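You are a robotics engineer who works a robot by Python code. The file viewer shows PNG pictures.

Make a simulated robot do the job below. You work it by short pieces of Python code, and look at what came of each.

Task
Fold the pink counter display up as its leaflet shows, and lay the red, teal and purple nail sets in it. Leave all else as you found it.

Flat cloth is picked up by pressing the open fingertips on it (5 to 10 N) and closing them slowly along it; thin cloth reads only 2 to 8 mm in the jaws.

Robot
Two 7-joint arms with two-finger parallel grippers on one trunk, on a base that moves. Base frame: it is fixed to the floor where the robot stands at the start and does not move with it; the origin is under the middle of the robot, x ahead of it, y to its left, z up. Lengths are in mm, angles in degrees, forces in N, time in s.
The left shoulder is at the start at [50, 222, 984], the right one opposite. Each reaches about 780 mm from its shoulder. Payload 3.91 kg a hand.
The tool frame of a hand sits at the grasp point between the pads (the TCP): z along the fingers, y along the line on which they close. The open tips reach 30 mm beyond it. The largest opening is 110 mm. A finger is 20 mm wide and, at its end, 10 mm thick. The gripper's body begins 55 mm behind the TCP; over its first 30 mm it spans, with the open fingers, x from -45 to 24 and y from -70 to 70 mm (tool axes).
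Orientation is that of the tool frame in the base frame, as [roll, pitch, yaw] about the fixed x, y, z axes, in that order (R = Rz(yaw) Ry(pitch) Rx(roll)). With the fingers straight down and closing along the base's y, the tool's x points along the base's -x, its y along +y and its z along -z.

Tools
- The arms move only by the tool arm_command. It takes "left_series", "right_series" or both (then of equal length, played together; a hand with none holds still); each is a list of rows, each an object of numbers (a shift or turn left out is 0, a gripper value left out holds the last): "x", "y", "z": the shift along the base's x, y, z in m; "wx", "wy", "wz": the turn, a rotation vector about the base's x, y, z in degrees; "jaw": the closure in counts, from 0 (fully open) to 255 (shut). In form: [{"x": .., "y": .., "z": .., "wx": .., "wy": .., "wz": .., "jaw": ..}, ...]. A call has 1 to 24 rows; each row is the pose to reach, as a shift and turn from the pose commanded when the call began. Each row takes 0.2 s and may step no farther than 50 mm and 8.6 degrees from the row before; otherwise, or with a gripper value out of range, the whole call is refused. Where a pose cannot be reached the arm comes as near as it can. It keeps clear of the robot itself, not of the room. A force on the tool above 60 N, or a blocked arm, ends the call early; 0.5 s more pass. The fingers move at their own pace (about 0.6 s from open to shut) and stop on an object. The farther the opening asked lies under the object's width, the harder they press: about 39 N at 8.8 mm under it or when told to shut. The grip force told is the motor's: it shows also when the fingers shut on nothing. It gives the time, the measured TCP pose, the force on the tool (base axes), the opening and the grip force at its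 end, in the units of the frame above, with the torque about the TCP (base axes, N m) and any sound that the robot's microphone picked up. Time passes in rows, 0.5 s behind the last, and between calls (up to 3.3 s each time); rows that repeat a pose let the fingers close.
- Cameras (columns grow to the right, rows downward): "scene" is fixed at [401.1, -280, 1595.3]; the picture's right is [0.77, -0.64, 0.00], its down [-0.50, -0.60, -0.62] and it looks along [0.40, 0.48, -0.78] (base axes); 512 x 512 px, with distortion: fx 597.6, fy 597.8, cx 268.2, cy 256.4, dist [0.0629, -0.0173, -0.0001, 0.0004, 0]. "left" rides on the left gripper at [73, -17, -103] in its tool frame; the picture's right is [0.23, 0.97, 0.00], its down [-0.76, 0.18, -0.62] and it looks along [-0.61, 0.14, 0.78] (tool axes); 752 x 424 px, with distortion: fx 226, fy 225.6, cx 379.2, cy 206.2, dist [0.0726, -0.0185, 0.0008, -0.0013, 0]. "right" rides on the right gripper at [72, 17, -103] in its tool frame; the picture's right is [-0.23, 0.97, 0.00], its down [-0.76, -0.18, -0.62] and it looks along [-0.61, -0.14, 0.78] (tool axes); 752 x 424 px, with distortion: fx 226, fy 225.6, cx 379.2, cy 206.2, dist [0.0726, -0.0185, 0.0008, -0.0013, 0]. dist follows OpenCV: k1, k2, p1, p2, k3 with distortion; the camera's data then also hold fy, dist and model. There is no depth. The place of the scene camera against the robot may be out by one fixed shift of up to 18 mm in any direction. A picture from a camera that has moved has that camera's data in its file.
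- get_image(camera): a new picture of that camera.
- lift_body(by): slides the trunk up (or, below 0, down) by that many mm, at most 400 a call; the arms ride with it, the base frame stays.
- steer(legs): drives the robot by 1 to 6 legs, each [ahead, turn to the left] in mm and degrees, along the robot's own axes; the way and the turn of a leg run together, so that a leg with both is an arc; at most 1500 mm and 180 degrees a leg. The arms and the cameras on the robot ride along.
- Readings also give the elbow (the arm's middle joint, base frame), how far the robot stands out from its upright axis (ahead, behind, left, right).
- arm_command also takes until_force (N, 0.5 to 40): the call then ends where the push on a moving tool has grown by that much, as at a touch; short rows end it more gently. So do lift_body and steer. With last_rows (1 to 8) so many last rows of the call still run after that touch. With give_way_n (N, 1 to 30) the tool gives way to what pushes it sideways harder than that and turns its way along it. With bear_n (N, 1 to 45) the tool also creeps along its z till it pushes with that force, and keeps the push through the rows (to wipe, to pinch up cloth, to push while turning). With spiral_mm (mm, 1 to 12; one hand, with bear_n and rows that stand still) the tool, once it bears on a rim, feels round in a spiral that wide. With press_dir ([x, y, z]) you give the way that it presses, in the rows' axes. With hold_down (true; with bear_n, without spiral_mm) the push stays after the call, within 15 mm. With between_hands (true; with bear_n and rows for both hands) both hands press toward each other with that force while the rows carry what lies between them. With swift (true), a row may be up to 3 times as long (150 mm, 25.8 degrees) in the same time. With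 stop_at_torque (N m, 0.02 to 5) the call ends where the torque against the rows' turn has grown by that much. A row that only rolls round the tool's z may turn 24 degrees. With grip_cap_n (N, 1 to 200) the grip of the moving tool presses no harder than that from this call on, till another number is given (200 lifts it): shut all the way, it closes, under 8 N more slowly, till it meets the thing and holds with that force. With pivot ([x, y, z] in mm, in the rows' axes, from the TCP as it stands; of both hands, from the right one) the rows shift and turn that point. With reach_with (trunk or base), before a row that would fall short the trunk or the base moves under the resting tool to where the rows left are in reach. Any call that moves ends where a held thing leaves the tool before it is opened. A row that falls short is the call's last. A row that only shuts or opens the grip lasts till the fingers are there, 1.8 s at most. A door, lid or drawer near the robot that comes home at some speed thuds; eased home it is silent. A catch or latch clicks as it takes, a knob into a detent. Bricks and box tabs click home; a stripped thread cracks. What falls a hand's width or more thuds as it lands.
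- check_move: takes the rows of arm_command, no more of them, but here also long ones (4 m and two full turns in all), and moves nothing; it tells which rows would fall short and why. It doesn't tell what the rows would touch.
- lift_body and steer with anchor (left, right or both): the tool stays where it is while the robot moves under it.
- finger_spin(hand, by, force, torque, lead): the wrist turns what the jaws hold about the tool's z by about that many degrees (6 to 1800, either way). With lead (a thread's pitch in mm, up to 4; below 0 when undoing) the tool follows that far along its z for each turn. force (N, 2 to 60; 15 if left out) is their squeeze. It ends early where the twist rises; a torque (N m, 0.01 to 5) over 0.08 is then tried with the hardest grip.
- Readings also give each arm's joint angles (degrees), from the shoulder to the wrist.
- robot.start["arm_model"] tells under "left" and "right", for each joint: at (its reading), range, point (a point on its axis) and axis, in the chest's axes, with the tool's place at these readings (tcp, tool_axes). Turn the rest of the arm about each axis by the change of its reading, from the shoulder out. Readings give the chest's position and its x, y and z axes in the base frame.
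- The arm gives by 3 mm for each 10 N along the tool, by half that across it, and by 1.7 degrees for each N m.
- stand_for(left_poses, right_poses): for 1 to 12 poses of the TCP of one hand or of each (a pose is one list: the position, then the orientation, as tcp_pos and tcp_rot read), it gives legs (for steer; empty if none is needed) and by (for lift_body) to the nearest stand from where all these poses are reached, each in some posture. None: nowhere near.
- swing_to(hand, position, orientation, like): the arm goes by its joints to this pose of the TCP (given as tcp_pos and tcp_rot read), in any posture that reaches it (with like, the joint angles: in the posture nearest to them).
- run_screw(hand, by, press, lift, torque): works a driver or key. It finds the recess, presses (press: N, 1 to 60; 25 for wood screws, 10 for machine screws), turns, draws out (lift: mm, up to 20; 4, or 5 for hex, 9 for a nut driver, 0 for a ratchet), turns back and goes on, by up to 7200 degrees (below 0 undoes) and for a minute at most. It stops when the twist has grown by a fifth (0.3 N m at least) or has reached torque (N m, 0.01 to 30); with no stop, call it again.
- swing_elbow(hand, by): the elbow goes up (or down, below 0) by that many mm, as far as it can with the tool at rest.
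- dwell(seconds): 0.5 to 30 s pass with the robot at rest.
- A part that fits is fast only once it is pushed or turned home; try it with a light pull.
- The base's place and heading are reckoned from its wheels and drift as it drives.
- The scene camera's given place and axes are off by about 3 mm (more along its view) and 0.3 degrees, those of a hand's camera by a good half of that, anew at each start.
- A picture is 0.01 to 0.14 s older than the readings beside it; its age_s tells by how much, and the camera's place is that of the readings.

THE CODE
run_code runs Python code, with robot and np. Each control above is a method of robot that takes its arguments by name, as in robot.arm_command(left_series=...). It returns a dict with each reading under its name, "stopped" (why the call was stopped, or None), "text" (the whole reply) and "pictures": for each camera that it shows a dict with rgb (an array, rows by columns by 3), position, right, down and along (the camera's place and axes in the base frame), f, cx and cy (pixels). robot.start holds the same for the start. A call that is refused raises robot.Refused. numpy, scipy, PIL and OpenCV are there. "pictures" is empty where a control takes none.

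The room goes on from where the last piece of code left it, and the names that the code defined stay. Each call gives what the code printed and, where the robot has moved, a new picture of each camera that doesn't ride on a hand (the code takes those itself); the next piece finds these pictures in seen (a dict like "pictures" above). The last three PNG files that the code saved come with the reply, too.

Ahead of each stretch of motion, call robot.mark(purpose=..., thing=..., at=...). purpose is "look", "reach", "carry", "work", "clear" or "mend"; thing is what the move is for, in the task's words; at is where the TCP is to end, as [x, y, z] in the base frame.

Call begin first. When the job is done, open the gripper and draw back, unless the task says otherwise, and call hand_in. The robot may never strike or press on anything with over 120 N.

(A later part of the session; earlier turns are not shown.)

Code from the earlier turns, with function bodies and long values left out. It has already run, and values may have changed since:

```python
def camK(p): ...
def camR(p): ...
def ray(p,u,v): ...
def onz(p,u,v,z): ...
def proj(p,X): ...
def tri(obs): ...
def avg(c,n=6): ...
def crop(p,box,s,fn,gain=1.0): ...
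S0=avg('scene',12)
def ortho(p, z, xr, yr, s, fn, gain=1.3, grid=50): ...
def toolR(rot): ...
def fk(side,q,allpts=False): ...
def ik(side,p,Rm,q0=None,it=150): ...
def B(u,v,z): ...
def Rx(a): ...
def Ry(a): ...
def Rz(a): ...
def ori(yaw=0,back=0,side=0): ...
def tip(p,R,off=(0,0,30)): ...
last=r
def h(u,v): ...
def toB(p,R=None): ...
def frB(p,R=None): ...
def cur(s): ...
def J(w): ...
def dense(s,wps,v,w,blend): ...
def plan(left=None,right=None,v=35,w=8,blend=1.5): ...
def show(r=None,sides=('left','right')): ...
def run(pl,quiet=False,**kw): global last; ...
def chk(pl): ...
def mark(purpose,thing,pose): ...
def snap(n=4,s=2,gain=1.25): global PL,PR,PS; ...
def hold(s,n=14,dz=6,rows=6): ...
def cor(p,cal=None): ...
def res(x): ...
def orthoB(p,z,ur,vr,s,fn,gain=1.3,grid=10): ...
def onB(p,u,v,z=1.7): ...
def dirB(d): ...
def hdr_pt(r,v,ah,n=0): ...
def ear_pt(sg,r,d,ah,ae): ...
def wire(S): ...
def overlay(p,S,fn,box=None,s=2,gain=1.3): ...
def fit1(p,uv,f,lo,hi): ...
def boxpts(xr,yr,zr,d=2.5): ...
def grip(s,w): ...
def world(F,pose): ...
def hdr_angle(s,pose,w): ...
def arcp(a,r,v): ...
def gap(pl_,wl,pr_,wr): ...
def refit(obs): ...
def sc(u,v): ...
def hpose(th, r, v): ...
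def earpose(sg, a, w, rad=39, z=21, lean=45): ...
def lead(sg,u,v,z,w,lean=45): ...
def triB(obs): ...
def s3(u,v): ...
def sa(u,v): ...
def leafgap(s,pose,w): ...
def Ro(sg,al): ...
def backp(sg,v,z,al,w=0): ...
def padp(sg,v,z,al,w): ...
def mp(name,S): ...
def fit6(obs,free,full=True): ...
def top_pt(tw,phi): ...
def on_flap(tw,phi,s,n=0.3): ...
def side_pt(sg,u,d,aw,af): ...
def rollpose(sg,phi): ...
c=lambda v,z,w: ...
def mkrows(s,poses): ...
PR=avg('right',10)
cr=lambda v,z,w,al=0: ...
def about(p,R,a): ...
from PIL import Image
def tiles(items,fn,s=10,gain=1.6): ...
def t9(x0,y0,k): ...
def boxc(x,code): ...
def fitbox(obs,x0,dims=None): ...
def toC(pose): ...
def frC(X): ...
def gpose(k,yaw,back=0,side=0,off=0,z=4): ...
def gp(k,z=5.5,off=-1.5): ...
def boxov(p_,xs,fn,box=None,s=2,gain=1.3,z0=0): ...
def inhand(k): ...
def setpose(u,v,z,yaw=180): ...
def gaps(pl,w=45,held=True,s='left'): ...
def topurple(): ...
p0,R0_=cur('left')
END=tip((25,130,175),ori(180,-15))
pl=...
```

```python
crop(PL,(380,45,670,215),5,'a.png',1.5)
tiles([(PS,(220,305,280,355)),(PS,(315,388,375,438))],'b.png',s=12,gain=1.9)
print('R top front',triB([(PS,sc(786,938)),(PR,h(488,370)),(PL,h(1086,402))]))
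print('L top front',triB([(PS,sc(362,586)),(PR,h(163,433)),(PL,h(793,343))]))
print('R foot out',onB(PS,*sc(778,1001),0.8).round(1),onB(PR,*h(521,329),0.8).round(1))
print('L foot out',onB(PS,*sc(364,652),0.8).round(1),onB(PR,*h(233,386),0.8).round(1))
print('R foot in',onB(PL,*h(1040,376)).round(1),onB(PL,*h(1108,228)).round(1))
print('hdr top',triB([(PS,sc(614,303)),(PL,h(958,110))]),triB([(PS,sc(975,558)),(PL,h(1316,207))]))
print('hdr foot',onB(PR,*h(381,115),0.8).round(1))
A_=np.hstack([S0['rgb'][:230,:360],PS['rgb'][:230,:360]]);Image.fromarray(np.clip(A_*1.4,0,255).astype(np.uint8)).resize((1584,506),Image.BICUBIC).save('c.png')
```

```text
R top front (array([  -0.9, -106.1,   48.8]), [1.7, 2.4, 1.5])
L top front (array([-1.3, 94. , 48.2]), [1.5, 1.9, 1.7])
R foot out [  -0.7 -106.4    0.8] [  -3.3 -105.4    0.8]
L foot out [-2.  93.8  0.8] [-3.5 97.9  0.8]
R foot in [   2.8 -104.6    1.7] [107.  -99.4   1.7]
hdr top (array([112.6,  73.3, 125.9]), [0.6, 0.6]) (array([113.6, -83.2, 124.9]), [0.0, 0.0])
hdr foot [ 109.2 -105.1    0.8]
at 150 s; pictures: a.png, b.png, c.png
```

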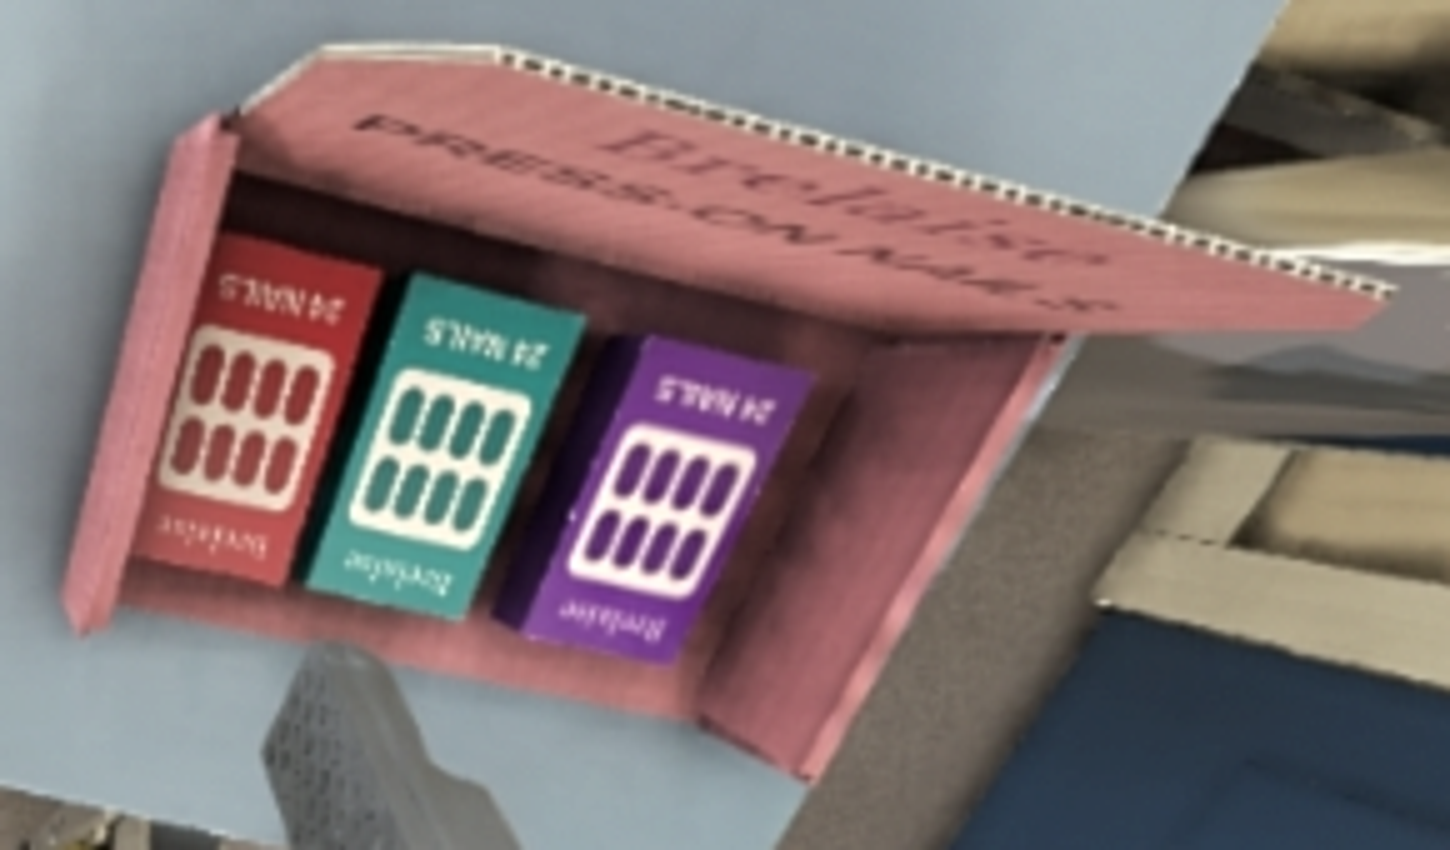

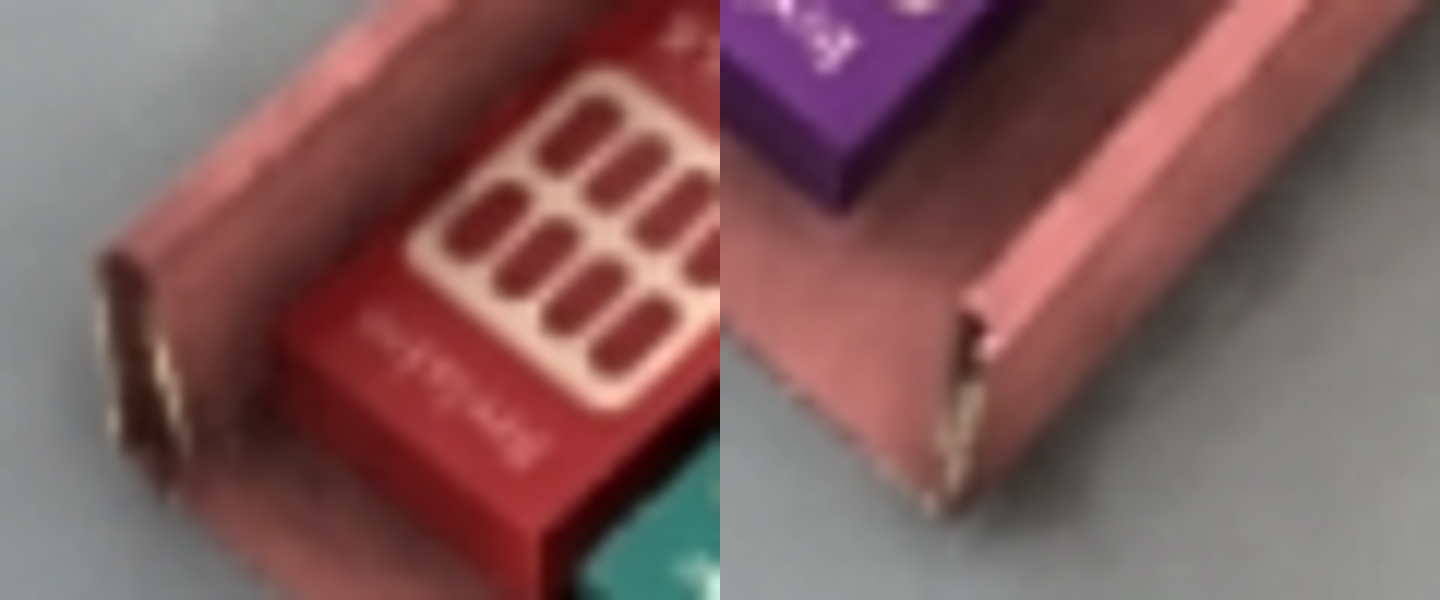

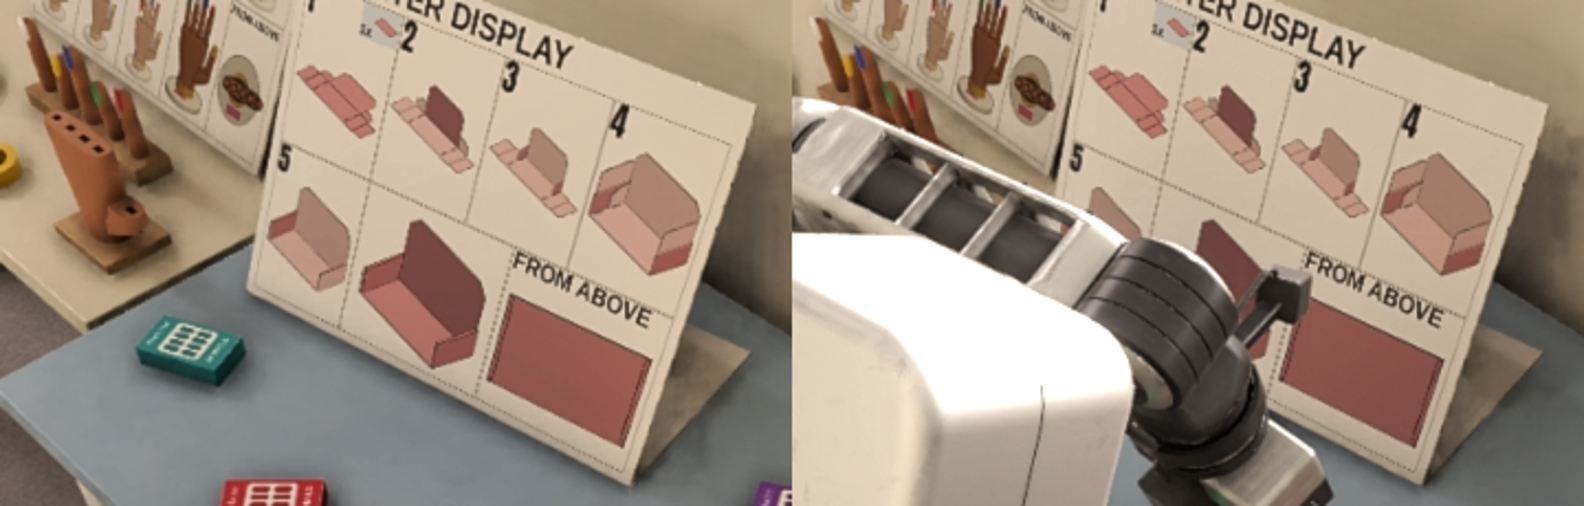

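Request:
hand_in()

```text
Handed in.
```

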